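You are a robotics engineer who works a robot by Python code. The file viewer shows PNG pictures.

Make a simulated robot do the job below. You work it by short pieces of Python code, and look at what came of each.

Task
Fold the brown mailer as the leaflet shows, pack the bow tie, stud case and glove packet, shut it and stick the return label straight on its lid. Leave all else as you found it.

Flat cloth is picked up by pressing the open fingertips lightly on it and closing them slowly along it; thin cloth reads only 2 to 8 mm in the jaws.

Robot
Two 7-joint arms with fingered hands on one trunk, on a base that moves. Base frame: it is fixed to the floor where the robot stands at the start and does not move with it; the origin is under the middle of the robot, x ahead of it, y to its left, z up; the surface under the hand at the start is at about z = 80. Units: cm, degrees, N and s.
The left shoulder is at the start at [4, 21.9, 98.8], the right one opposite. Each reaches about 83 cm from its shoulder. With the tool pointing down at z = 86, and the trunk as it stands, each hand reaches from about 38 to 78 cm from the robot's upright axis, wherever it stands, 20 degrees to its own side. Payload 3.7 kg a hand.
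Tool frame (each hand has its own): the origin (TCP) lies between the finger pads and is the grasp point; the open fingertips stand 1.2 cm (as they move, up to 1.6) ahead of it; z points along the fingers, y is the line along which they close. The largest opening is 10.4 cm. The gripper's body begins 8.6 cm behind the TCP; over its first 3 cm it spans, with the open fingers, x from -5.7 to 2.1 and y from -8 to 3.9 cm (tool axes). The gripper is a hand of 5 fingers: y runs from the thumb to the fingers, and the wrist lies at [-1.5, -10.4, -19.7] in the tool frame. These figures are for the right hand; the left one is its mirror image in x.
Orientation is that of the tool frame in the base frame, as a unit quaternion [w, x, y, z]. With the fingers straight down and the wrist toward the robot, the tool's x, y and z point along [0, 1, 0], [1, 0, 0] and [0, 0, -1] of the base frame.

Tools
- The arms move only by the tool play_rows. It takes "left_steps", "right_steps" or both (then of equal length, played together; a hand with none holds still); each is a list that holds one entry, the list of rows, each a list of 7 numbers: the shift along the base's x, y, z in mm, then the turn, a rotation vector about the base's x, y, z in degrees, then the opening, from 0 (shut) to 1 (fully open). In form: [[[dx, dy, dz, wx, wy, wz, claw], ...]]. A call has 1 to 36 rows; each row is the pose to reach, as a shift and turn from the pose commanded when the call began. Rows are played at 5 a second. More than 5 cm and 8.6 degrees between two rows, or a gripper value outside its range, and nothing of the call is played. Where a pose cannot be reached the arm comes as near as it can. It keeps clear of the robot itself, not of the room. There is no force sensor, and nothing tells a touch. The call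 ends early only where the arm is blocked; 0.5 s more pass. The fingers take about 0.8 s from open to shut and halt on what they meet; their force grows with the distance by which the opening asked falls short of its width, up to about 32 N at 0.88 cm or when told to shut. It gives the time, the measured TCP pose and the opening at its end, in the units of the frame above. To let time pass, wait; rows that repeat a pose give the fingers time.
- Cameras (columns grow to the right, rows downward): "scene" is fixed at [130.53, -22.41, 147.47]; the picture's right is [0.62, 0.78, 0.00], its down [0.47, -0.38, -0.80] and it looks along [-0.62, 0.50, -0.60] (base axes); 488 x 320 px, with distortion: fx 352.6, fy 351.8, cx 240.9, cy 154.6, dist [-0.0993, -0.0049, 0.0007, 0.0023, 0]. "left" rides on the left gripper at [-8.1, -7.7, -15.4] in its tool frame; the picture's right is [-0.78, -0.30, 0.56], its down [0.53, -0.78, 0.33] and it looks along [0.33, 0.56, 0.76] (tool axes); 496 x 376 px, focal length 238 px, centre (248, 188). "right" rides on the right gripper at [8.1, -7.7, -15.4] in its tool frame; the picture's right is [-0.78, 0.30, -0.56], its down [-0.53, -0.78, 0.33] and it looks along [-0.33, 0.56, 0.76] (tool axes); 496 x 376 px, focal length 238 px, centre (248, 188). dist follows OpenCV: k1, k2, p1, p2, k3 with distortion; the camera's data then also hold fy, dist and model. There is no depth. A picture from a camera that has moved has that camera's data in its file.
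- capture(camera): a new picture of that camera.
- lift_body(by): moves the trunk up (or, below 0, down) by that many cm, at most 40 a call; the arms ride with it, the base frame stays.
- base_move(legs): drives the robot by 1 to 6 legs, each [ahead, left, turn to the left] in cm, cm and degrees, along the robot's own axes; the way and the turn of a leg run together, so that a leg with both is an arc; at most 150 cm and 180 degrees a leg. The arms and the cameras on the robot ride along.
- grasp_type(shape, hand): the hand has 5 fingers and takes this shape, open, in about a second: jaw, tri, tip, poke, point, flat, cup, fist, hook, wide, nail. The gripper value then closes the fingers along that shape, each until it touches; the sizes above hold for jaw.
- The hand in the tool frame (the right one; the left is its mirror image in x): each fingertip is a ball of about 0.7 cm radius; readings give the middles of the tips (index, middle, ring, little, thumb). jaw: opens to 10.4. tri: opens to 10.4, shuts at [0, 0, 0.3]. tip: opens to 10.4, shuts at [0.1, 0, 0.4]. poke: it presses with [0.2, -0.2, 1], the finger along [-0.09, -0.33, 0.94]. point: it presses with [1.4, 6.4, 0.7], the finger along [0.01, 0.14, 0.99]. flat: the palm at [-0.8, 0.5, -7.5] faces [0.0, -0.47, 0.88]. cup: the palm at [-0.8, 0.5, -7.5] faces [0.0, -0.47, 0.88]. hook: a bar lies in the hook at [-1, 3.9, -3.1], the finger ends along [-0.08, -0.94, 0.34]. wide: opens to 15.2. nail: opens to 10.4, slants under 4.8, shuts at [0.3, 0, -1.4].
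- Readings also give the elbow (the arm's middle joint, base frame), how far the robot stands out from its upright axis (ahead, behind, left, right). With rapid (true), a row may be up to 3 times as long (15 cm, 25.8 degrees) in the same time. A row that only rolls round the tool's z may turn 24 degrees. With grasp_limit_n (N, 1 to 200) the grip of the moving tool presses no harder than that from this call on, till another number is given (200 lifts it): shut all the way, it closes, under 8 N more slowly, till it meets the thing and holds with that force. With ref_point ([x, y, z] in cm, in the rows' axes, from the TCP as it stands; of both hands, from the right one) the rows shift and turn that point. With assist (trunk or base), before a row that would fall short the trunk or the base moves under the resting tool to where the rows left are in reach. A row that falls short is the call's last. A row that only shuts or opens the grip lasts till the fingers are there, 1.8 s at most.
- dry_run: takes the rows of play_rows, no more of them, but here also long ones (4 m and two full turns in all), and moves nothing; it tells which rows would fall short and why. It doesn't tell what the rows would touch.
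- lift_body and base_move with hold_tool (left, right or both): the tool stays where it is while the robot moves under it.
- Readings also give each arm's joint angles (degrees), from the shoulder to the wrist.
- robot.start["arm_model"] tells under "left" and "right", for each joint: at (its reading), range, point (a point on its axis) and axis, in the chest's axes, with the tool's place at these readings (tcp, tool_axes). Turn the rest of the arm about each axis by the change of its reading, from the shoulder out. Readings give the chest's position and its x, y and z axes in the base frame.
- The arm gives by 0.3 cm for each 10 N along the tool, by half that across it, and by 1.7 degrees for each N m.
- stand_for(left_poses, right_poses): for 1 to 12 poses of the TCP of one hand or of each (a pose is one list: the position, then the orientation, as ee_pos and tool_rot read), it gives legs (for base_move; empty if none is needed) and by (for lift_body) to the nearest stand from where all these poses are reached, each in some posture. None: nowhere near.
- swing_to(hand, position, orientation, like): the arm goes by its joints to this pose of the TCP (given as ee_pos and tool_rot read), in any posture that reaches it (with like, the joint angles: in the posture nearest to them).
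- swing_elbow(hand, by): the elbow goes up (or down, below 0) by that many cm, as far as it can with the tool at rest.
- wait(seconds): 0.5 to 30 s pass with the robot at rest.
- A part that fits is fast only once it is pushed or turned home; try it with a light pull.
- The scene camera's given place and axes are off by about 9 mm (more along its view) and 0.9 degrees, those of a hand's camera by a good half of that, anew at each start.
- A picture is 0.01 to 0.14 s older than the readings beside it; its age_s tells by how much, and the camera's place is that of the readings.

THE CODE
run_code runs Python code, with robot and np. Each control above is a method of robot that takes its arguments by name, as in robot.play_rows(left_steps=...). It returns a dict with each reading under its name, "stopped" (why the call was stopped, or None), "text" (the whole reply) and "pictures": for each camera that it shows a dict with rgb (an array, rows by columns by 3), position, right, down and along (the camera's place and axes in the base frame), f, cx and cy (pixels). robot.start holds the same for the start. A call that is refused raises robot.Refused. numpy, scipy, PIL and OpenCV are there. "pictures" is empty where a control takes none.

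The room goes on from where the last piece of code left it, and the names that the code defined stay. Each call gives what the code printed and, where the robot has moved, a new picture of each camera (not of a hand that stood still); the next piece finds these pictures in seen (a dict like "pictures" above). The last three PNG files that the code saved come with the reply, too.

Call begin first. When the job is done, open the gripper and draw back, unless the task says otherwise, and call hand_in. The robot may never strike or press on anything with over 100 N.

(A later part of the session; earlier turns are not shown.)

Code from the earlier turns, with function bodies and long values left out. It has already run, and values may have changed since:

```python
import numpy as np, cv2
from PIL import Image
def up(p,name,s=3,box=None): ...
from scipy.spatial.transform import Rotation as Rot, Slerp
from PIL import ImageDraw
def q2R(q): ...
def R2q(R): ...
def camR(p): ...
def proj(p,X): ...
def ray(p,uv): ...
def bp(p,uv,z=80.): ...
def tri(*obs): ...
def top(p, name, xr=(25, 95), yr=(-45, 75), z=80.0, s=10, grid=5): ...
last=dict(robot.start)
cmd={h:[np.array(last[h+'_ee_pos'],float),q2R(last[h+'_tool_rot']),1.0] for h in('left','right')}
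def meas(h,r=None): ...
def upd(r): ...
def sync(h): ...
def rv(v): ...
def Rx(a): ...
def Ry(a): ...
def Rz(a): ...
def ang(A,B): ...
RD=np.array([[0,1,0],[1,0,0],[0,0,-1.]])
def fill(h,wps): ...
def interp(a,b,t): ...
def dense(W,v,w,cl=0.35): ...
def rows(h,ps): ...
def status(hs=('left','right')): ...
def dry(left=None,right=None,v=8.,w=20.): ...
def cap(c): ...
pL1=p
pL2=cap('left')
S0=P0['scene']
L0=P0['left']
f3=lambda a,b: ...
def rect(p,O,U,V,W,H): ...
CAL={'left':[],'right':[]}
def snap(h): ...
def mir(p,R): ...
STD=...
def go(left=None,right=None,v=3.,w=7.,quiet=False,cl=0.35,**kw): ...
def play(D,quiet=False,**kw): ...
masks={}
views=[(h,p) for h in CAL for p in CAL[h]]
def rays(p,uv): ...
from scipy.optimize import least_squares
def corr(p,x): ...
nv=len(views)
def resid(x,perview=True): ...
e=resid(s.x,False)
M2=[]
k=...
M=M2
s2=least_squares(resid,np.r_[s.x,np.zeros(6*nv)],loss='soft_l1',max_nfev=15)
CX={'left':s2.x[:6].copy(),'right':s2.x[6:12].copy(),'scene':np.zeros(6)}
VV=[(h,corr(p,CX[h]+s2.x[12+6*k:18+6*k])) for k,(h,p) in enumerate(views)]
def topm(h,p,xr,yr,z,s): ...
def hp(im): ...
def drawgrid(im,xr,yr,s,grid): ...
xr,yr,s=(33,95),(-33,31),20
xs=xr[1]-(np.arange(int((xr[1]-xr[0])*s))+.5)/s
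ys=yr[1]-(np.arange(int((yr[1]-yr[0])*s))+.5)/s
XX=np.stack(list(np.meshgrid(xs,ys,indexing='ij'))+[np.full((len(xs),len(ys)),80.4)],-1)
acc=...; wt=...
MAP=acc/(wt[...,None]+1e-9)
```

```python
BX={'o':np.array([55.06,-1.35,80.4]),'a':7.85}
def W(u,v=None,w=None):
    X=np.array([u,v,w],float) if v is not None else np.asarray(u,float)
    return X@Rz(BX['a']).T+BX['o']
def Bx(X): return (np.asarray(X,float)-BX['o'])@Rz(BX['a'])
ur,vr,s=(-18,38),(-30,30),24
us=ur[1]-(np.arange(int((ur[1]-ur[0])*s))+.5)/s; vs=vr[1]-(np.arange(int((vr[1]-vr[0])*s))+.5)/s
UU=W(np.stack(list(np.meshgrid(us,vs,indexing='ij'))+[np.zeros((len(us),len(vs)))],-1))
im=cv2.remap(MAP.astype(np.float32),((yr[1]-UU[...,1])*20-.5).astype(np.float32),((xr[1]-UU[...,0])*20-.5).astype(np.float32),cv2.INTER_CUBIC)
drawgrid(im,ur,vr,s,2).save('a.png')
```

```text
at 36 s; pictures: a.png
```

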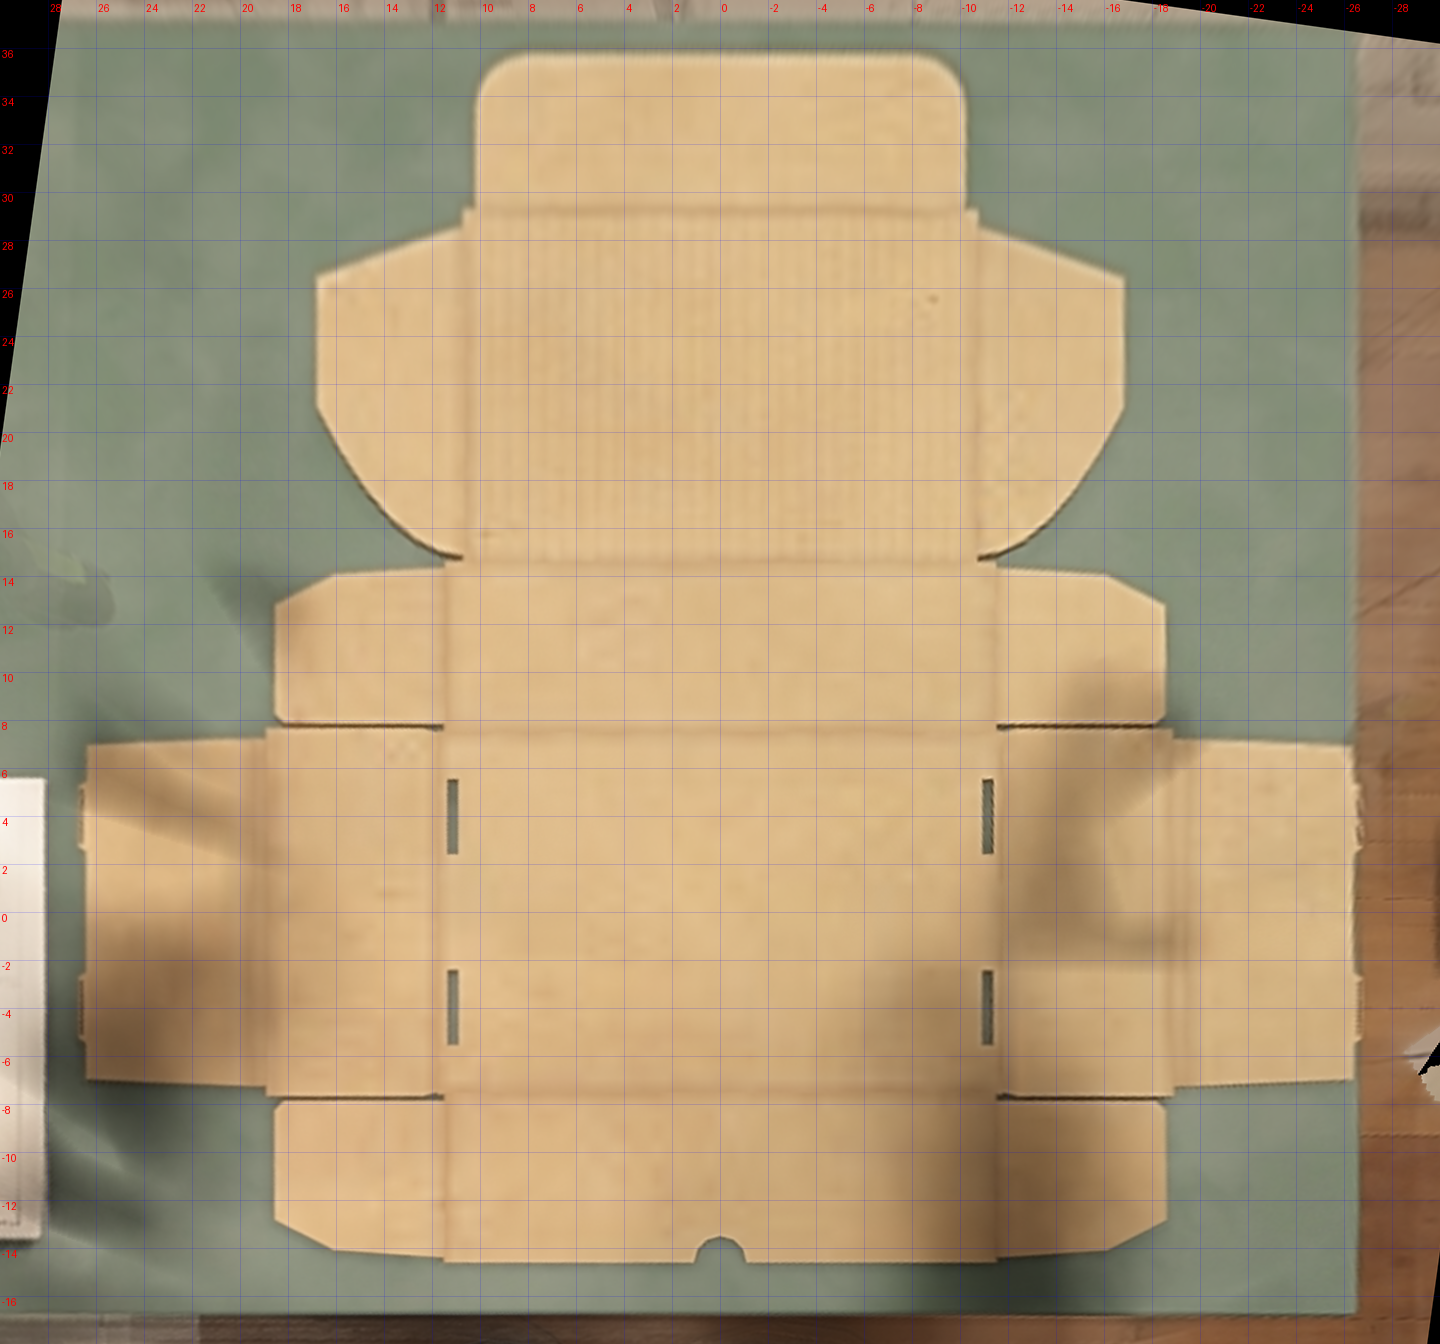

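```python
AM=robot.start['arm_model']
def chest():
    return np.array(last['chest position']),np.array(last['chest axes']).T
def _rot(a,t):
    K=np.array([[0,-a[2],a[1]],[a[2],0,-a[0]],[-a[1],a[0],0]]); return np.eye(3)+np.sin(t)*K+(1-np.cos(t))*K@K
AMn={h:dict(at=np.array(m['at']),rg=np.array(m['range']),pt=np.array(m['point']),ax=np.array(m['axis'])/np.linalg.norm(m['axis'],axis=1)[:,None],tcp=np.array(m['tcp']),R=Rot.from_matrix(np.array(m['tool_axes']).T).as_matrix()) for h,m in AM.items()}
def fk(h,q,ch=None):
    m=AMn[h]; t,R=ch or chest(); t=t.copy(); pts=[];axs=[]
    for i in range(7):
        pts.append(R@m['pt'][i]+t); axs.append(R@m['ax'][i])
        Q=_rot(m['ax'][i],np.radians(q[i]-m['at'][i])); t=t+R@(m['pt'][i]-Q@m['pt'][i]); R=R@Q
    return R@m['tcp']+t,R@m['R'],np.array(pts),np.array(axs)
def ik(h,p,R,q0,ch=None,it=60,qref=None):
    q=np.array(q0,float); rg=AMn[h]['rg']
    for k in range(it):
        P,Q,pts,axs=fk(h,q,ch); e=np.r_[np.array(p)-P,20*Rot.from_matrix(R@Q.T).as_rotvec()]
        J=np.vstack([np.cross(axs,P-pts).T,20*axs.T])
        Ji=J.T@np.linalg.inv(J@J.T+1.0*np.eye(6)); dq=np.degrees(Ji@e)
        if qref is not None and k<it-15: dq+=(np.eye(7)-Ji@J)@(np.array(qref)-q)*0.3
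        dq*=min(1,20/np.abs(dq).max()); q=np.clip(q+dq,rg[:,0]+1,rg[:,1]-1)
        if np.linalg.norm(e)<0.02 and (qref is None or k>it-15): break
    return q,np.linalg.norm(e)
for h in AM:
    P,Q,pts,_=fk(h,last[h+'_joint angles']); print(h,P-meas(h)[0],ang(Q,meas(h)[1]),pts.round(1))
rng=np.random.default_rng(0)
def allik(h,p,R,n=40,ch=None):
    rg=AMn[h]['rg']; out=[]
    for i in range(n):
        q,e=ik(h,p,R,rng.uniform(rg[:,0],rg[:,1]),ch)
        if e<0.1: out.append((np.min(np.minimum(q-rg[:,0],rg[:,1]-q)),q,fk(h,q,ch)[2][3]))
    return sorted(out,key=lambda a:-a[0])
for h,(p_,R_) in(('left',([52,12,90],Rz(-20)@RD)),('right',mir([52,12,90],Rz(-20)@RD))):
    for m,q,el in allik(h,p_,R_)[:12]: print(h,round(m),q.round(),el.round())
```

```text
left [-0.02194129 -0.03513235  0.03729763] 0.213949085191057 [[  4.1  15.   98.9]
 [  4.1  21.9  98.9]
 [ 10.   28.2 102.9]
 [ 25.   41.5 112.6]
 [ 32.6  36.2 115.1]
 [ 46.   21.9 118.6]
 [ 48.3  19.5 114.2]]
right [-0.09344782  0.0528201   0.10867352] 0.24381225632960318 [[  4.1 -15.1  98.8]
 [  4.1 -21.9  98.8]
 [ 11.4 -28.   99.8]
 [ 29.4 -40.8 103. ]
 [ 35.8 -35.7 107.9]
 [ 46.2 -22.  118. ]
 [ 48.5 -19.7 113.6]]
left 37 [ 101.   43.  -84.  105. -104.   74. -135.] [ 28.  42. 104.]
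left 30 [  87.   40.  -65.  105. -112.   85. -139.] [30. 41. 98.]
left 9 [  67.   25.  -35.  105. -130.  106. -151.] [32. 34. 89.]
left 8 [ 141.   29. -139.  105.  103.  -37.   46.] [ 23.  36. 120.]
left 6 [  65.   22.  -31.  105.   47. -109.   27.] [32. 33. 88.]
left 1 [-44. 146.  50. 105.  96. -43.  48.] [ 24.  38. 117.]
left 1 [ 145.   24. -146.  105.  -70.   30. -138.] [ 22.  34. 122.]
left 1 [  61.   16.  -24.  105.   39. -114.   20.] [32. 30. 86.]
left 1 [  61.   16.  -24.  105. -141.  114. -160.] [32. 30. 86.]
left 1 [-65. 138.  78. 105.  83. -63.  47.] [ 27.  42. 109.]
left 1 [-65. 138.  78. 105.  83. -63.  47.] [ 27.  42. 109.]
left 1 [ -44.  146.   49.  105.  -84.   43. -132.] [ 24.  38. 117.]
right 35 [ 122.   40. -112.  105.  -93.   57. -132.] [ 26. -41. 112.]
right 30 [  87.   40.  -65.  105. -112.   85. -138.] [ 30. -41.  98.]
right 26 [ 129.   38. -121.  105.  -89.   51. -132.] [ 25. -40. 114.]
right 25 [ 82.  37. -59. 105.  65. -90.  40.] [ 30. -40.  96.]
right 21 [ 133.   36. -126.  105.   94.  -47.   48.] [ 25. -39. 116.]
right 17 [ 136.   34. -130.  105.  -84.   44. -132.] [ 24. -38. 117.]
right 12 [ 139.   32. -135.  105.   99.  -40.   47.] [ 24. -37. 119.]
right 7 [  65.   23.  -32.  105.   47. -108.   27.] [ 32. -33.  88.]
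right 5 [  64.   21.  -29.  105.   45. -110.   25.] [ 32. -32.  87.]
right 2 [  62.   18.  -26.  105.   41. -113.   22.] [ 32. -31.  86.]
right 1 [  61.   16.  -24.  105.   39. -114.   20.] [ 32. -30.  86.]
right 1 [ -44.  146.   50.  105.  -84.   44. -132.] [ 24. -38. 117.]
at 36 s; pictures: none, as the robot has not moved
```

```python
TO=BX['o'].copy(); TA=BX['a']
def T(u,v=None,w=None):
    X=np.array([u,v,w],float) if v is not None else np.asarray(u,float)
    return X@Rz(TA).T+TO
def Ti(X): return (np.asarray(X,float)-TO)@Rz(TA)
pr=CAL['right'][0]
print('right cabinet foot',[Ti(bp(pr,(a/2,b/2),0)).round() for a,b in((585,740),(608,400),(545,235),(620,280))])
print('base edge',[Ti(bp(pr,(a/2,b/2),25)).round() for a,b in((10,615),(100,650),(140,710))])
c1=tri((pL1,f3(922,730)),(pL2,f3(1375,668)),(L0,f3(665,890)));print('left counter corner',c1,Ti(c1))
# scene camera from blank corners (pixels from the 3x picture)
obs=[((26.45,'v',7.0),(654,465)),((26.45,'v',-7.0),(575,412)),((-26.45,'v',7.0),(165,749)),((-26.45,'v',-7.0),(102,654)),((16.85,'v',26.5),(724,608)),((-16.85,'v',26.5),(398,838)),((11.15,'v',3.95),(520,518)),((11.15,'v',-3.95),(475,482)),((-11.15,'v',3.95),(316,634)),((-11.15,'v',-3.95),(272,587)),((-18.6,'v',12.8),(286,741)),((-18.6,'v',-12.8),(161,577)),((18.6,'v',12.8),(636,527))]
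Xs=[T(o[0][2],o[0][0],0) for o in obs]+[T(-16.7,-26.5,-0.2),T(5.6,28.1,0.1)]; uv=[f3(*o[1]) for o in obs]+[f3(62,604),f3(660,452)]
TRc=tri((corr(L0,CX['left']),f3(617,78)),(S0,f3(624,208)))
extra=[(corr(L0,CX['left']),f3(617,78),f3(624,208)),(corr(pL2,CX['left']),f3(715,298),f3(893,113))]
def rs(x):
    q=corr(S0,x); r=[(proj(q,np.array(Xs))-np.array(uv)).ravel()/0.4,x[:3]/0.6,x[3:]/0.8]
    for pc,a,b in extra:
        X=tri((pc,a),(q,b)); r.append((proj(q,X[None])[0]-b)/0.7)
    return np.concatenate(r)
s=least_squares(rs,np.zeros(6),loss='soft_l1'); print(s.x.round(2),(s.fun*0.4).round(1)); CX['scene']=s.x
```

```text
right cabinet foot [array([ -35., -119.,  -80.]), array([  72., -117.,  -80.]), array([131., -75., -80.]), array([ 136., -118.,  -80.])]
base edge [array([-28.,  10., -55.]), array([-30.,  -1., -55.]), array([-36.,  -9., -55.])]
left counter corner [30.31908372 49.34060241 85.49524922] [-17.58574176  53.59469935   5.09524922]
[ 0.46  0.34  1.4   0.45 -0.02 -0.74] [ 0.8  0.3 -1.  -0.4 -0.2  0.5 -0.3 -0.   0.2 -0.1  0.  -0.1  0.1  0.2
 -0.3  0.1 -0.1 -0.1  0.7  0.3  0.2 -0.3 -0.4  0.3  0.3 -0.2  0.9 -1.9
 -0.3  0.2  0.3  0.2  0.9  0.2 -0.  -0.4 -0.2  0.2  0.3 -0.3]
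at 36 s; pictures: none, as the robot has not moved
```

```python
def basepose(): return np.array(last['robot x, y, heading'],float)
def base_to(u,v,a=0.,**kw):
    x,y,hd=basepose(); X=T(u,v,0); d=Rz(-hd)@np.array([X[0]-x,X[1]-y,0])
    # translate, then turn
    legs=[]
    if np.hypot(d[0],d[1])>0.3: legs.append([float(d[0]),float(d[1]),0.])
    if abs(TA+a-hd)>0.3: legs.append([0.,0.,float(TA+a-hd)])
    r=upd(robot.base_move(legs=legs,**kw))
    ex={k:v for k,v in r.items() if k not in STD}
    for h in cmd: sync(h)
    x,y,hd=basepose(); print('base',Ti([x,y,80.4]).round(1),round(hd-TA,1),r['stopped'],ex)
go(left=[([46,14,106],Rz(-20)@RD)],right=[([46,-20,106],Rz(20)@RD)])
base_to(-58,-3)
RT=Rz(TA)
QN=[95,42,-78,105,72,-80,43]
def swing(h,p,R,like=None):
    kw={} if like is None else {'like':[float(a) for a in like]}
    r=upd(robot.swing_to(hand=h,position=[float(a) for a in p],orientation=R2q(R),**kw)); cmd[h][0]=np.array(p,float); cmd[h][1]=R
    print(r['stopped'],{k:v for k,v in r.items() if k not in STD}); status([h])
    if np.linalg.norm(meas(h)[0]-p)>1: sync(h)
swing('right',T(-8,-25,27),RT@Rz(10)@Ry(-15)@RD,QN)
```

```text
left pos [ 45.9   14.11 105.96] err [-0.1   0.11 -0.04] rot err 0.5 gap 10.38 J [-35.9, 138.0, 70.2, 100.1, 109.9, -70.9, 36.5] elb [18.89, 41.85, 118.45]
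right pos [ 45.69 -19.91 106.19] err [-0.31  0.09  0.19] rot err 0.4 gap 10.38 J [110.1, 48.4, -62.5, 100.4, -89.7, 98.4, -145.9] elb [24.67, -44.58, 107.32]
base [-57.7  -3.2   0. ] -0.1 None {}
None {}
right pos [ 50.51 -27.23 107.45] err [-0.04 -0.02  0.05] rot err 0.3 gap 10.38 J [109.3, 53.3, -64.6, 105.7, 77.3, -87.6, 41.4] elb [26.9, -55.48, 106.6]
at 45 s; pictures: scene, right, left
```

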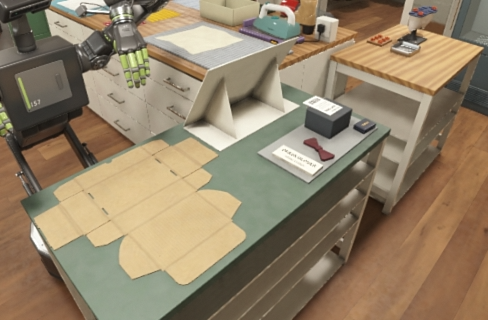

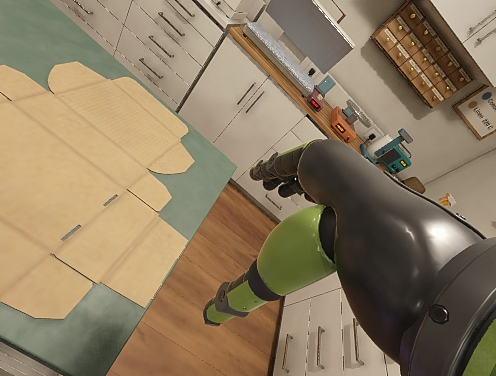

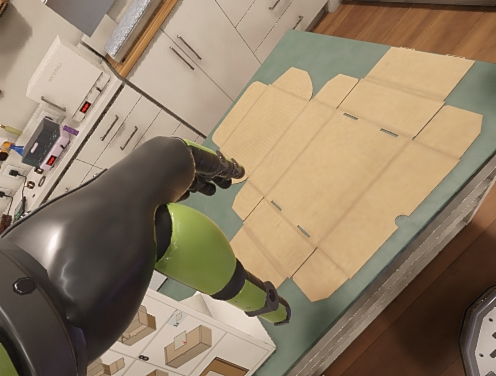

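```python
pt=T(-10,5,34); Rt=RT@Rz(-20)@Ry(-25)@RD
go(left=[(pt,Rt)])
q,e=ik('left',pt,Rt,QN); print(q.round(),e)
q0=np.array(last['left_joint angles'])
for t in np.linspace(0,1,7):
    P,Q,pts,_=fk('left',q0+(q-q0)*t); print(Ti(P).round(),Ti(pts[3]).round())
swing('left',pt,Rt,q)
```

```text
left pos [ 44.52   2.22 114.33] err [ 0.05 -0.02 -0.07] rot err 0.1 gap 10.38 J [-29.8, 140.7, 72.2, 104.6, 93.2, -56.8, 52.9] elb [9.77, 30.23, 120.7]
[117.  38. -64. 105.  74. -85.  50.] 0.00486473011484135
[-10.   5.  34.] [-40.  37.  41.]
[-11.  26.  40.] [-51.  44.  37.]
[-14.  40.  37.] [-55.  49.  28.]
[-13.  41.  31.] [-52.  50.  20.]
[-8. 32. 29.] [-43.  48.  16.]
[-7. 18. 31.] [-34.  44.  21.]
[-10.   5.  34.] [-31.  36.  31.]
Traceback (most recent call last):
  File "code18", line 8, in <module>
    swing('left',pt,Rt,q)
    ~~~~~^^^^^^^^^^^^^^^^
  File "code17", line 19, in swing
    r=upd(robot.swing_to(hand=h,position=[float(a) for a in p],orientation=R2q(R),**kw)); cmd[h][0]=np.array(p,float); cmd[h][1]=R
          ~~~~~~~~~~~~~~^^^^^^^^^^^^^^^^^^^^^^^^^^^^^^^^^^^^^^^^^^^^^^^^^^^^^^^^^^^^^^^
Refused: it found no way there; nothing moved
at 47 s; pictures: scene, left
```

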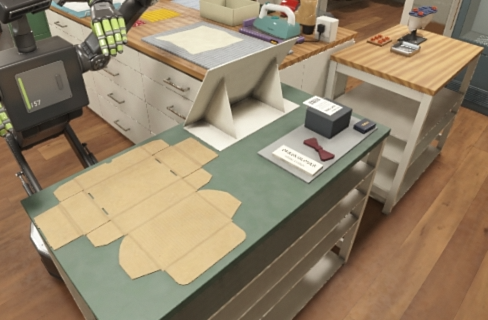

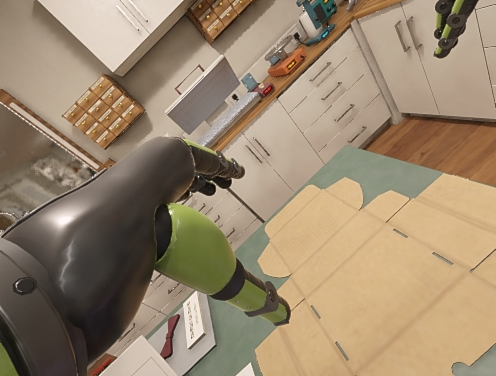

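```python
pt=T(-18,38,38); Rt=RT@Rz(10)@Ry(-35)@RD
go(left=[(pt,Rt)])
q,e=ik('left',pt,Rt,QN,qref=[95,70,-50,100,72,-80,43]); print(q.round(),e)
q0=np.array(last['left_joint angles'])
for t in np.linspace(0,1,7):
    P,Q,pts,_=fk('left',q0+(q-q0)*t); print(Ti(P).round(),Ti(pts[3]).round())
try: swing('left',pt,Rt,q)
except robot.Refused as e: print(e)
```

```text
left pos [ 32.14  33.89 118.39] err [ 0.1   0.05 -0.01] rot err 0.2 gap 10.38 J [-6.1, 101.1, 64.9, 111.1, 79.2, -82.1, 36.5] elb [-3.24, 40.52, 106.69]
[110.  76. -42. 111.  71. -96.  33.] 8.223155026709714e-05
[-18.  38.  38.] [-52.  49.  26.]
[-20.  42.  37.] [-54.  50.  24.]
[-21.  44.  36.] [-54.  50.  22.]
[-20.  44.  35.] [-52.  50.  20.]
[-19.  43.  35.] [-50.  50.  20.]
[-18.  41.  36.] [-48.  50.  21.]
[-18.  38.  38.] [-46.  49.  23.]
it found no way there; nothing moved
at 51 s; pictures: scene, left
```

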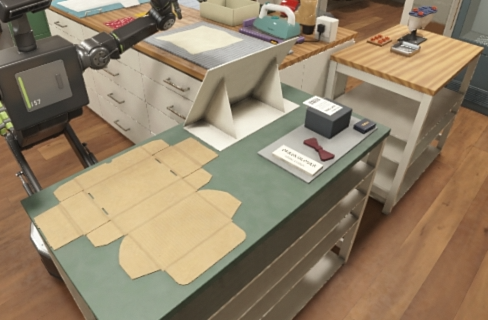

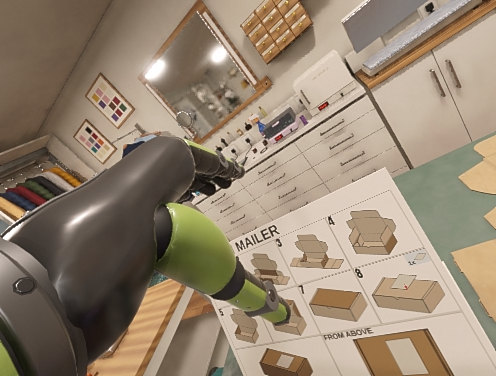

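```python
r=upd(robot.swing_elbow(hand='left',by=-7)); print({k:v for k,v in r.items() if k not in STD}); status(['left'])
print(Ti(last['left_elbow']))
```

```text
{'left hand out of reach, approached as far as the arm can': 'row 1'}
left pos [ 32.01  33.87 118.32] err [-0.03  0.03 -0.08] rot err 0.2 gap 10.38 J [-61.7, 102.8, 128.2, 110.8, 72.0, -93.8, 33.4] elb [2.0, 41.07, 104.14]
[-46.76904796  49.26942412  23.74      ]
at 53 s; pictures: scene
```

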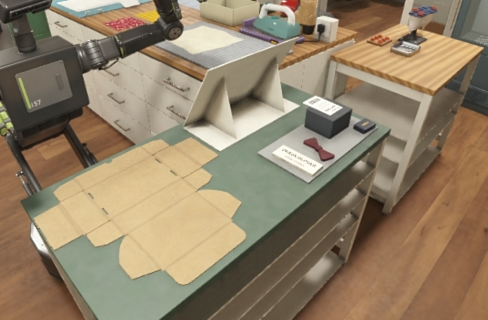

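```python
sync('left')
def swingq(h,q):
    P,Q,pts,_=fk(h,q); print('->',Ti(P).round(),Ti(pts[3]).round())
    try: swing(h,P,Q,q); return True
    except robot.Refused as e: print(e); return False
for q in ([-6,100,68,111,76,-85,35],[35,92,30,111,76,-85,35],[75,82,-8,111,76,-85,35],[110,66,-45,111,74,-88,38]):
    if not swingq('left',q): break
```

```text
-> [-19.  40.  39.] [-52.  49.  26.]
None {}
left pos [ 30.61  35.39 119.6 ] err [ 0.1   0.02 -0.02] rot err 0.3 gap 10.38 J [-5.7, 100.4, 67.8, 111.0, 76.4, -85.0, 35.0] elb [-3.38, 40.36, 106.28]
-> [-21.  44.  38.] [-54.  50.  21.]
None {}
left pos [ 28.05  39.   118.09] err [-0.04 -0.1   0.01] rot err 0.3 gap 10.38 J [48.5, 131.4, -14.8, 111.3, 103.1, -42.9, 36.0] elb [-18.4, 31.83, 113.88]
-> [-18.  40.  37.] [-49.  50.  19.]
None {}
left pos [ 31.76  35.36 117.75] err [ 0.07 -0.02  0.06] rot err 0.2 gap 10.38 J [44.2, 126.7, -11.3, 111.5, 107.2, -38.0, 34.2] elb [-15.78, 33.4, 113.71]
-> [-14.  27.  39.] [-41.  47.  25.]
None {}
left pos [ 37.46  23.6  119.33] err [-0.03 -0.06 -0.02] rot err 0.2 gap 10.38 J [22.4, 138.0, 8.3, 111.2, 116.6, -30.5, 32.6] elb [-10.93, 29.74, 121.89]
at 61 s; pictures: scene, left
```

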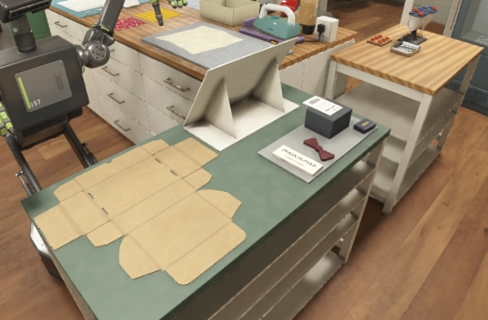

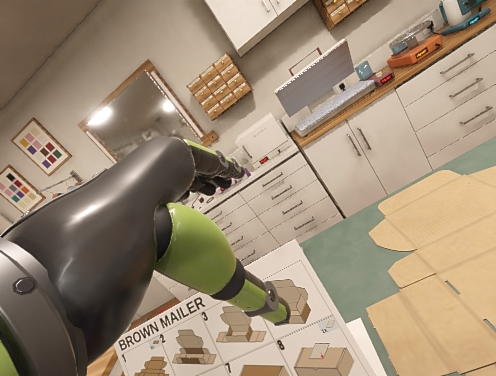

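```python
base_to(-58,-23)
for q in ([0,100,60,111,76,-85,35],[35,88,30,111,76,-85,35],[100,66,-38,111,74,-88,38]):
    if not swingq('left',q): break
```

```text
base [-58.2 -22.9   0. ] -0.4 None {}
-> [-19.  21.  38.] [-53.  30.  26.]
None {}
left pos [ 33.08  16.48 118.64] err [-0.07  0.04 -0.02] rot err 0.3 gap 10.38 J [36.7, 138.5, -6.9, 111.3, 104.3, -41.1, 35.6] elb [-13.58, 9.66, 119.04]
-> [-20.  24.  36.] [-53.  31.  20.]
None {}
left pos [ 31.58  19.38 116.86] err [-0.04  0.13  0.05] rot err 0.3 gap 10.38 J [48.6, 130.3, -17.6, 111.2, 106.2, -39.8, 34.1] elb [-15.26, 13.22, 113.79]
-> [-13.   8.  36.] [-41.  27.  23.]
None {}
left pos [ 41.     4.63 116.49] err [-0.03  0.02  0.  ] rot err 0.4 gap 10.38 J [18.7, 132.0, 11.1, 111.2, 112.0, -34.4, 35.3] elb [-6.31, 12.64, 120.2]
at 67 s; pictures: scene, right, left
```

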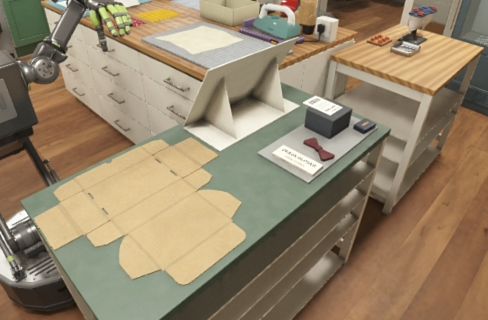

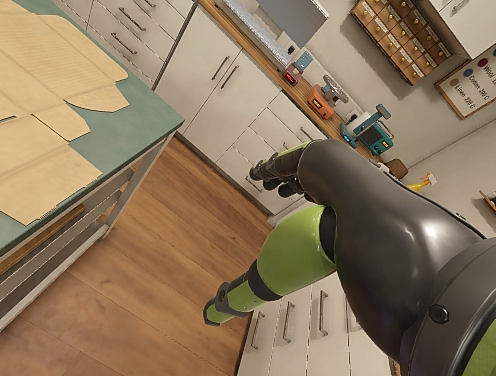

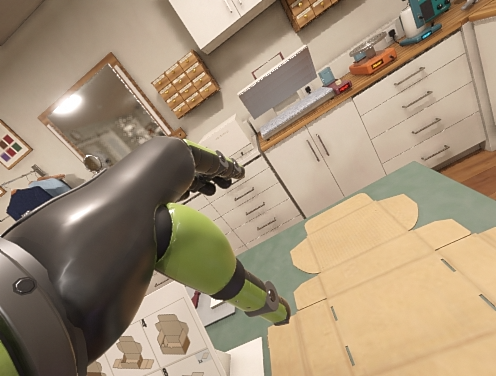

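```python
P,Q,pts,_=fk('left',[20,90,45,111,76,-85,35])
go(left=[(P,Q)])
r=upd(robot.swing_elbow(hand='left',by=float(93-last['left_elbow'][2]))); print({k:v for k,v in r.items() if k not in STD}); status(['left'])
```

```text
left pos [ 30.92  19.25 117.52] err [-0.19 -0.09 -0.01] rot err 0.4 gap 10.38 J [49.8, 129.1, -15.7, 111.7, 103.1, -43.3, 35.6] elb [-15.32, 13.23, 113.19]
{'left hand out of reach, approached as far as the arm can': 'row 1'}
left pos [ 30.95  19.26 117.44] err [-0.16 -0.08 -0.09] rot err 0.1 gap 10.38 J [61.9, 93.1, 1.3, 111.6, 78.3, -82.2, 36.2] elb [-3.39, 21.7, 101.71]
at 70 s; pictures: scene, left
```

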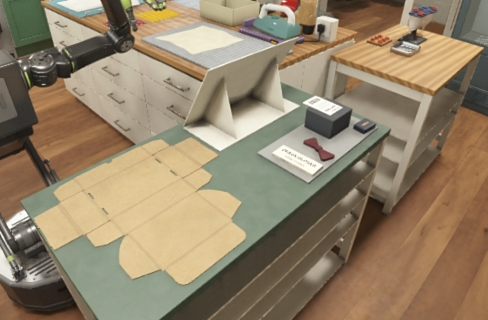

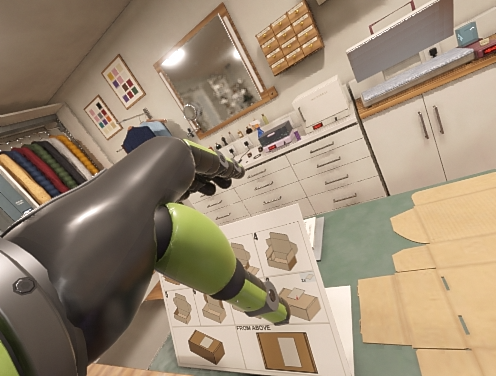

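```python
sync('left')
r=upd(robot.swing_elbow(hand='left',by=-6)); print({k:v for k,v in r.items() if k not in STD}); status(['left']); sync('left')
go(left=[(T(-10,0,30),RT@Rz(-10)@Ry(-25)@RD)])
```

```text
{'left hand out of reach, approached as far as the arm can': 'row 1'}
left pos [ 30.98  19.26 117.39] err [ 0.03  0.   -0.05] rot err 0.3 gap 10.38 J [60.7, 90.8, 4.1, 111.7, 76.8, -84.7, 35.6] elb [-2.14, 21.97, 101.39]
left pos [ 45.33  -2.62 110.54] err [0.18 0.1  0.14] rot err 0.3 gap 10.38 J [-3.7, 132.2, 32.0, 112.9, 98.4, -41.1, 46.7] elb [1.74, 13.23, 121.18]
at 74 s; pictures: scene, left
```

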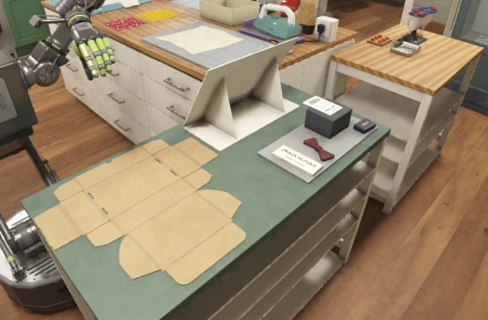

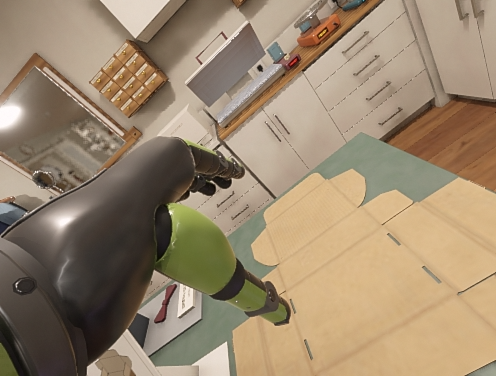

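```python
def lift(by,**kw):
    r=upd(robot.lift_body(by=float(by),**kw)); 
    for h in cmd: sync(h)
    print('chest',last['chest position'],r['stopped'],{k:v for k,v in r.items() if k not in STD})
lift(15)
for q in ([40,100,10,105,80,-30,35],[45,80,5,105,78,-25,35],[55,50,-10,105,76,-25,35]):
    if not swingq('left',q): break
```

```text
chest [0.56, -31.94, 113.76] None {}
-> [-15.  19.  65.] [-56.  30.  39.]
None {}
left pos [ 37.36  16.01 144.98] err [0.11 0.15 0.03] rot err 0.2 gap 10.38 J [38.1, 128.2, -12.7, 105.3, 78.1, 0.3, 58.4] elb [-11.69, 14.0, 130.48]
-> [-11.  17.  61.] [-49.  30.  31.]
None {}
left pos [ 41.67  14.2  141.68] err [ 0.02 -0.05 -0.08] rot err 0.4 gap 10.38 J [32.8, 110.8, -8.6, 105.4, 106.5, 7.4, 30.1] elb [-6.31, 19.07, 124.26]
-> [-4.  2. 55.] [-36.  23.  23.]
None {}
left pos [ 50.94  -0.21 135.53] err [ 0.05  0.01 -0.05] rot err 0.2 gap 10.38 J [-16.7, 123.0, 18.3, 105.5, 108.0, 38.2, 50.1] elb [5.15, 17.4, 130.71]
at 84 s; pictures: scene, right, left
```

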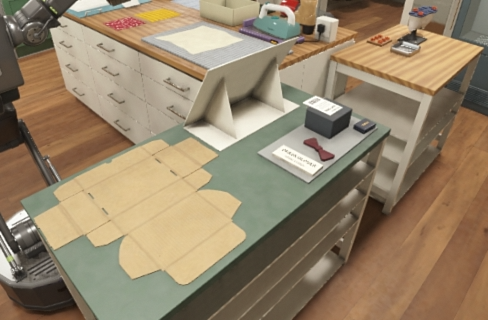

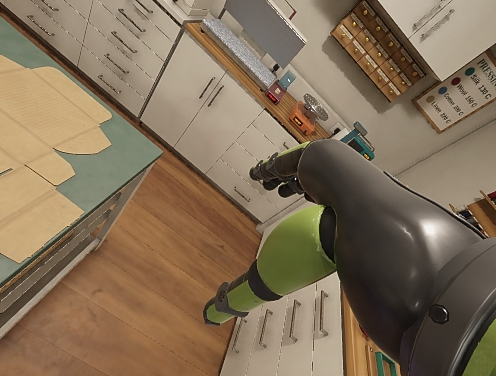

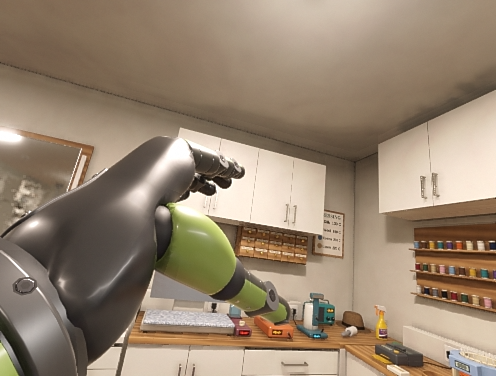

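```python
lift(8)
swingq('left',[40,100,10,105,80,-30,35])
print(last['left_joint angles'])
for q in ([10,45,0,95,80,-30,35],[20,30,0,90,80,-30,35],[0,60,10,90,80,-30,35]):
    P,Q,pts,_=fk('left',q); print(Ti(P).round())
    if P[2]>104 and swingq('left',q) and last['left_joint angles'][1]<85: break
```

```text
chest [0.74, -31.97, 122.09] None {}
-> [-15.  19.  73.] [-56.  30.  48.]
None {}
left pos [ 37.37  15.93 153.25] err [-0.08  0.08  0.02] rot err 0.4 gap 10.38 J [37.0, 129.9, -13.0, 104.8, 77.3, 2.0, 60.9] elb [-11.85, 13.35, 139.21]
[37.0, 129.9, -13.0, 104.8, 77.3, 2.0, 60.9]
[-0.  9. 21.]
[ 4.  3. 26.]
-> [ 4.  3. 26.] [-43.  15.  17.]
None {}
left pos [ 58.88   2.53 106.16] err [-0.02 -0.15 -0.  ] rot err 0.3 gap 10.38 J [24.0, 47.0, -21.5, 90.8, 91.7, -11.2, 41.0] elb [9.37, 14.03, 102.83]
at 92 s; pictures: scene, right, left
```

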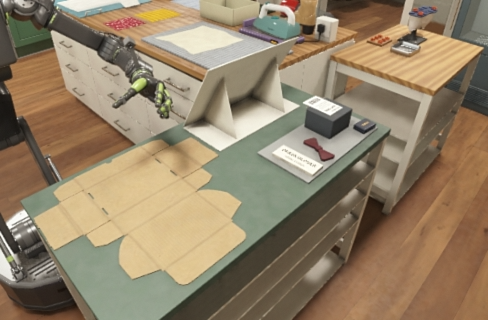

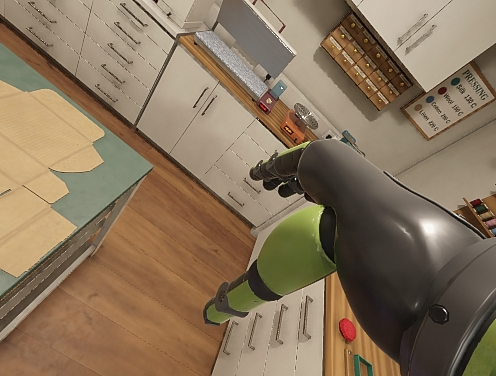

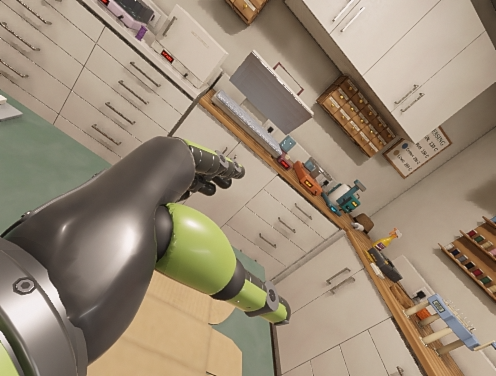

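```python
go(left=[(T(-10,-5,40),RT@Rz(-10)@Ry(-25)@RD)])
lift(-14)
base_to(-58,-3)
# camera mounts
MNT={}
for h in('left','right'):
    p=robot.start['pictures'][h]; P,R=meas(h,robot.start); MNT[h]=(R.T@(p['position']-P),camR(p)@R)
def snap(h):
    p=robot.capture(camera=h)['pictures'][h]; return corr(p,CX[h])
def campose(h,P,R):
    Rc=MNT[h][1]@R.T; return dict(position=P+R@MNT[h][0],right=Rc[0],down=Rc[1],along=Rc[2],f=238.3,cx=248.,cy=188.)
def look(h,cam,tgt,px=None,Rref=None):
    if px is None: px=(350,150) if h=='left' else (146,150)
    d=np.array([(px[0]-248)/238.3,(px[1]-188)/238.3,1]); dt=MNT[h][1].T@d; dt/=np.linalg.norm(dt)
    if Rref is None: Rref=RT@Ry(-25)@RD
    a=Rref@dt; b=np.array(tgt,float)-cam; b/=np.linalg.norm(b); ax=np.cross(a,b); 
    R=Rot.from_rotvec(ax/np.linalg.norm(ax)*np.arccos(a@b)).as_matrix()@Rref
    return np.array(cam,float)-R@MNT[h][0],R
go(right=[(T(-2,-18,22),RT@RD)])
P,R=look('left',T(-8,12,32),T(-3,-18,28),px=(330,120)); print(Ti(P),R.round(2)); print(dry(left=[(P,R)]))
```

```text
left pos [ 45.77  -7.64 120.33] err [-0.07  0.03 -0.07] rot err 0.3 gap 10.38 J [69.9, 49.8, -37.5, 131.0, 49.2, -92.2, 49.7] elb [18.65, 16.16, 116.45]
chest [0.65, -31.99, 107.91] None {}
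base [-57.7  -2.9   0. ] -0.1 None {}
right pos [ 55.72 -19.33 102.34] err [ 0.18  0.12 -0.06] rot err 0.3 gap 10.38 J [98.5, 36.9, -75.2, 94.4, 67.6, -88.6, 54.7] elb [32.97, -47.04, 112.32]
[ 0.95968249 -1.85883933 22.33388071] [[ 0.8   0.61 -0.02]
 [ 0.39 -0.54 -0.74]
 [-0.46  0.58 -0.67]]
every row is in reach
left fingertips at the last pose, as now bent (base frame): [[59.3, -6.7, 106.2], [60.7, -6.1, 105.4], [62.1, -5.2, 105.0], [63.1, -3.0, 105.4], [52.7, 0.0, 99.2]]
at 102 s; pictures: scene, right, left
```

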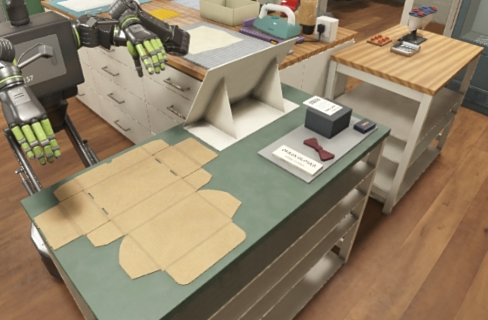

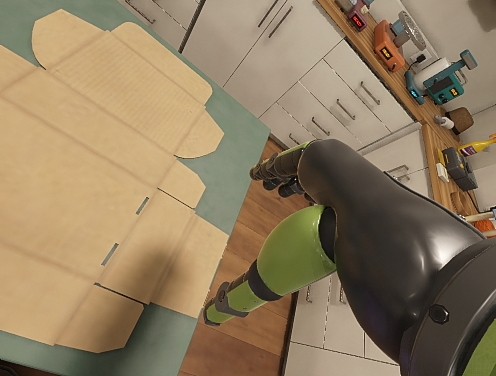

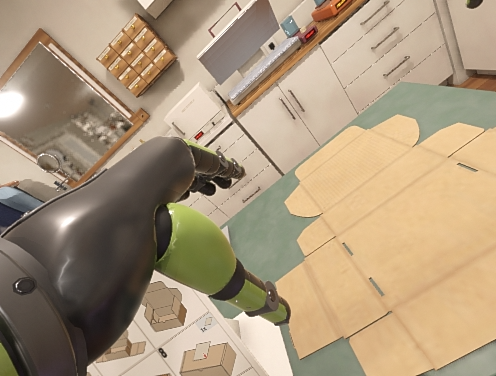

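```python
go(left=[(P,R)])
def plane(p,O,A,B,ar,br,s,grid=2):
    # image: right = A, down = B
    a=ar[0]+(np.arange(int((ar[1]-ar[0])*s))+.5)/s; b=br[0]+(np.arange(int((br[1]-br[0])*s))+.5)/s
    aa,bb=np.meshgrid(a,b); uv=proj(p,O+aa[...,None]*A+bb[...,None]*B).astype(np.float32)
    I=Image.fromarray(cv2.remap(p['rgb'],uv[...,0],uv[...,1],cv2.INTER_CUBIC)); d=ImageDraw.Draw(I,'RGBA')
    if grid:
        for x in np.arange(np.ceil(ar[0]/grid)*grid,ar[1],grid):
            u=(x-ar[0])*s; d.line([(u,0),(u,I.height)],fill=(0,0,255,50)); d.text((u+1,1),'%g'%x,fill=(255,0,0,255))
        for y in np.arange(np.ceil(br[0]/grid)*grid,br[1],grid):
            v=(y-br[0])*s; d.line([(0,v),(I.width,v)],fill=(0,0,255,50)); d.text((1,v),'%g'%y,fill=(255,0,0,255))
    return I
def shape(h,s):
    r=upd(robot.grasp_type(shape=s,hand=h)); cmd[h][2]=1.0
def grip(h,c,**kw): return go(**{h:[(None,None,c),(None,None,c)]},quiet=True,cl=1,**kw)
TIPS={}; ims=[]
for sname,c in(('jaw',1),('jaw',0.5),('jaw',0),('point',1),('poke',1),('flat',1),('nail',0.3),('nail',0),('tip',0),('tri',0),('hook',1),('wide',1)):
    if last['right_shape']!=sname: shape('right',sname)
    if c!=cmd['right'][2]: grip('right',c)
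    TIPS[sname,c]=np.array(last['right_fingertips']); print(sname,c,last['right_finger_gap'],last['right_fingertips'])
    Pr,Rr=meas('right'); I=plane(snap('left'),Pr,-Rr[:,1],Rr[:,2],(-13,12),(-20,4),15); ImageDraw.Draw(I).text((30,15),f'{sname} {c}',fill=(255,255,0)); ims.append(np.array(I))
Image.fromarray(np.vstack([np.hstack(ims[i*4:i*4+4]) for i in range(3)])).save('a.png')
shape('right','jaw')
```

```text
left pos [ 56.36  -3.08 102.71] err [ 0.1  -0.02 -0.02] rot err 0.2 gap 10.38 J [64.0, 18.7, -30.4, 67.7, 103.3, -66.7, -23.5] elb [25.36, 22.81, 96.2]
jaw 1 10.38 [[0.63, 5.83, 0.31], [-1.07, 5.8, 0.38], [-2.79, 5.9, 0.01], [-4.27, 5.63, -1.93], [0.0, -5.87, 0.14]]
jaw 0.5 5.07 [[0.62, 3.23, 0.31], [-1.0, 3.3, 0.43], [-2.75, 3.43, 0.02], [-4.18, 3.62, -1.3], [0.05, -3.29, 0.33]]
jaw 0 0.0 [[0.4, 0.5, 0.48], [-1.06, 0.37, 0.22], [-2.68, 0.34, 0.03], [-4.19, 0.63, -1.27], [-0.11, -0.18, 0.18]]
point 1 0.0 [[1.39, 6.66, -0.23], [-0.95, -0.87, -5.13], [-2.54, -1.06, -5.84], [-3.73, -0.99, -6.12], [1.82, 3.32, -2.79]]
poke 1 0.0 [[0.12, 0.57, 0.52], [-0.87, -0.31, -4.46], [-2.47, -0.75, -5.19], [-3.84, -0.8, -5.58], [1.06, -0.03, -3.92]]
flat 1 0.0 [[0.98, 9.15, -1.8], [-1.07, 9.96, -1.46], [-3.21, 9.17, -1.82], [-5.72, 6.61, -2.63], [4.42, 5.44, -4.62]]
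nail 0.3 3.16 [[0.16, 2.25, -1.44], [-0.98, -0.42, -4.74], [-2.51, -0.72, -5.58], [-3.64, -0.82, -6.14], [0.1, -2.4, -1.52]]
nail 0 0.0 [[0.35, 0.42, -1.35], [-0.87, -0.45, -4.82], [-2.49, -0.73, -5.61], [-3.64, -0.82, -6.14], [0.31, -0.67, -1.47]]
tip 0 0.0 [[0.19, 0.27, 0.35], [-0.91, -0.4, -5.0], [-2.49, -0.67, -5.91], [-3.61, -0.84, -6.32], [-0.23, -0.37, 0.21]]
tri 0 3.09 [[0.84, 4.77, 0.49], [-0.93, 0.01, 0.34], [-2.52, -0.67, -5.6], [-3.57, -0.96, -6.23], [0.11, -0.97, 0.14]]
hook 1 4.02 [[0.84, 3.62, -1.49], [-1.06, 4.02, -0.85], [-2.79, 3.27, -1.57], [-4.85, 2.61, -2.76], [4.75, 4.95, -4.22]]
wide 1 12.74 [[0.56, 8.1, -1.45], [-1.06, 7.7, -1.17], [-2.7, 7.61, -1.3], [-4.59, 7.49, -3.4], [0.72, -7.64, -0.88]]
at 133 s; pictures: scene, left, a.png
```

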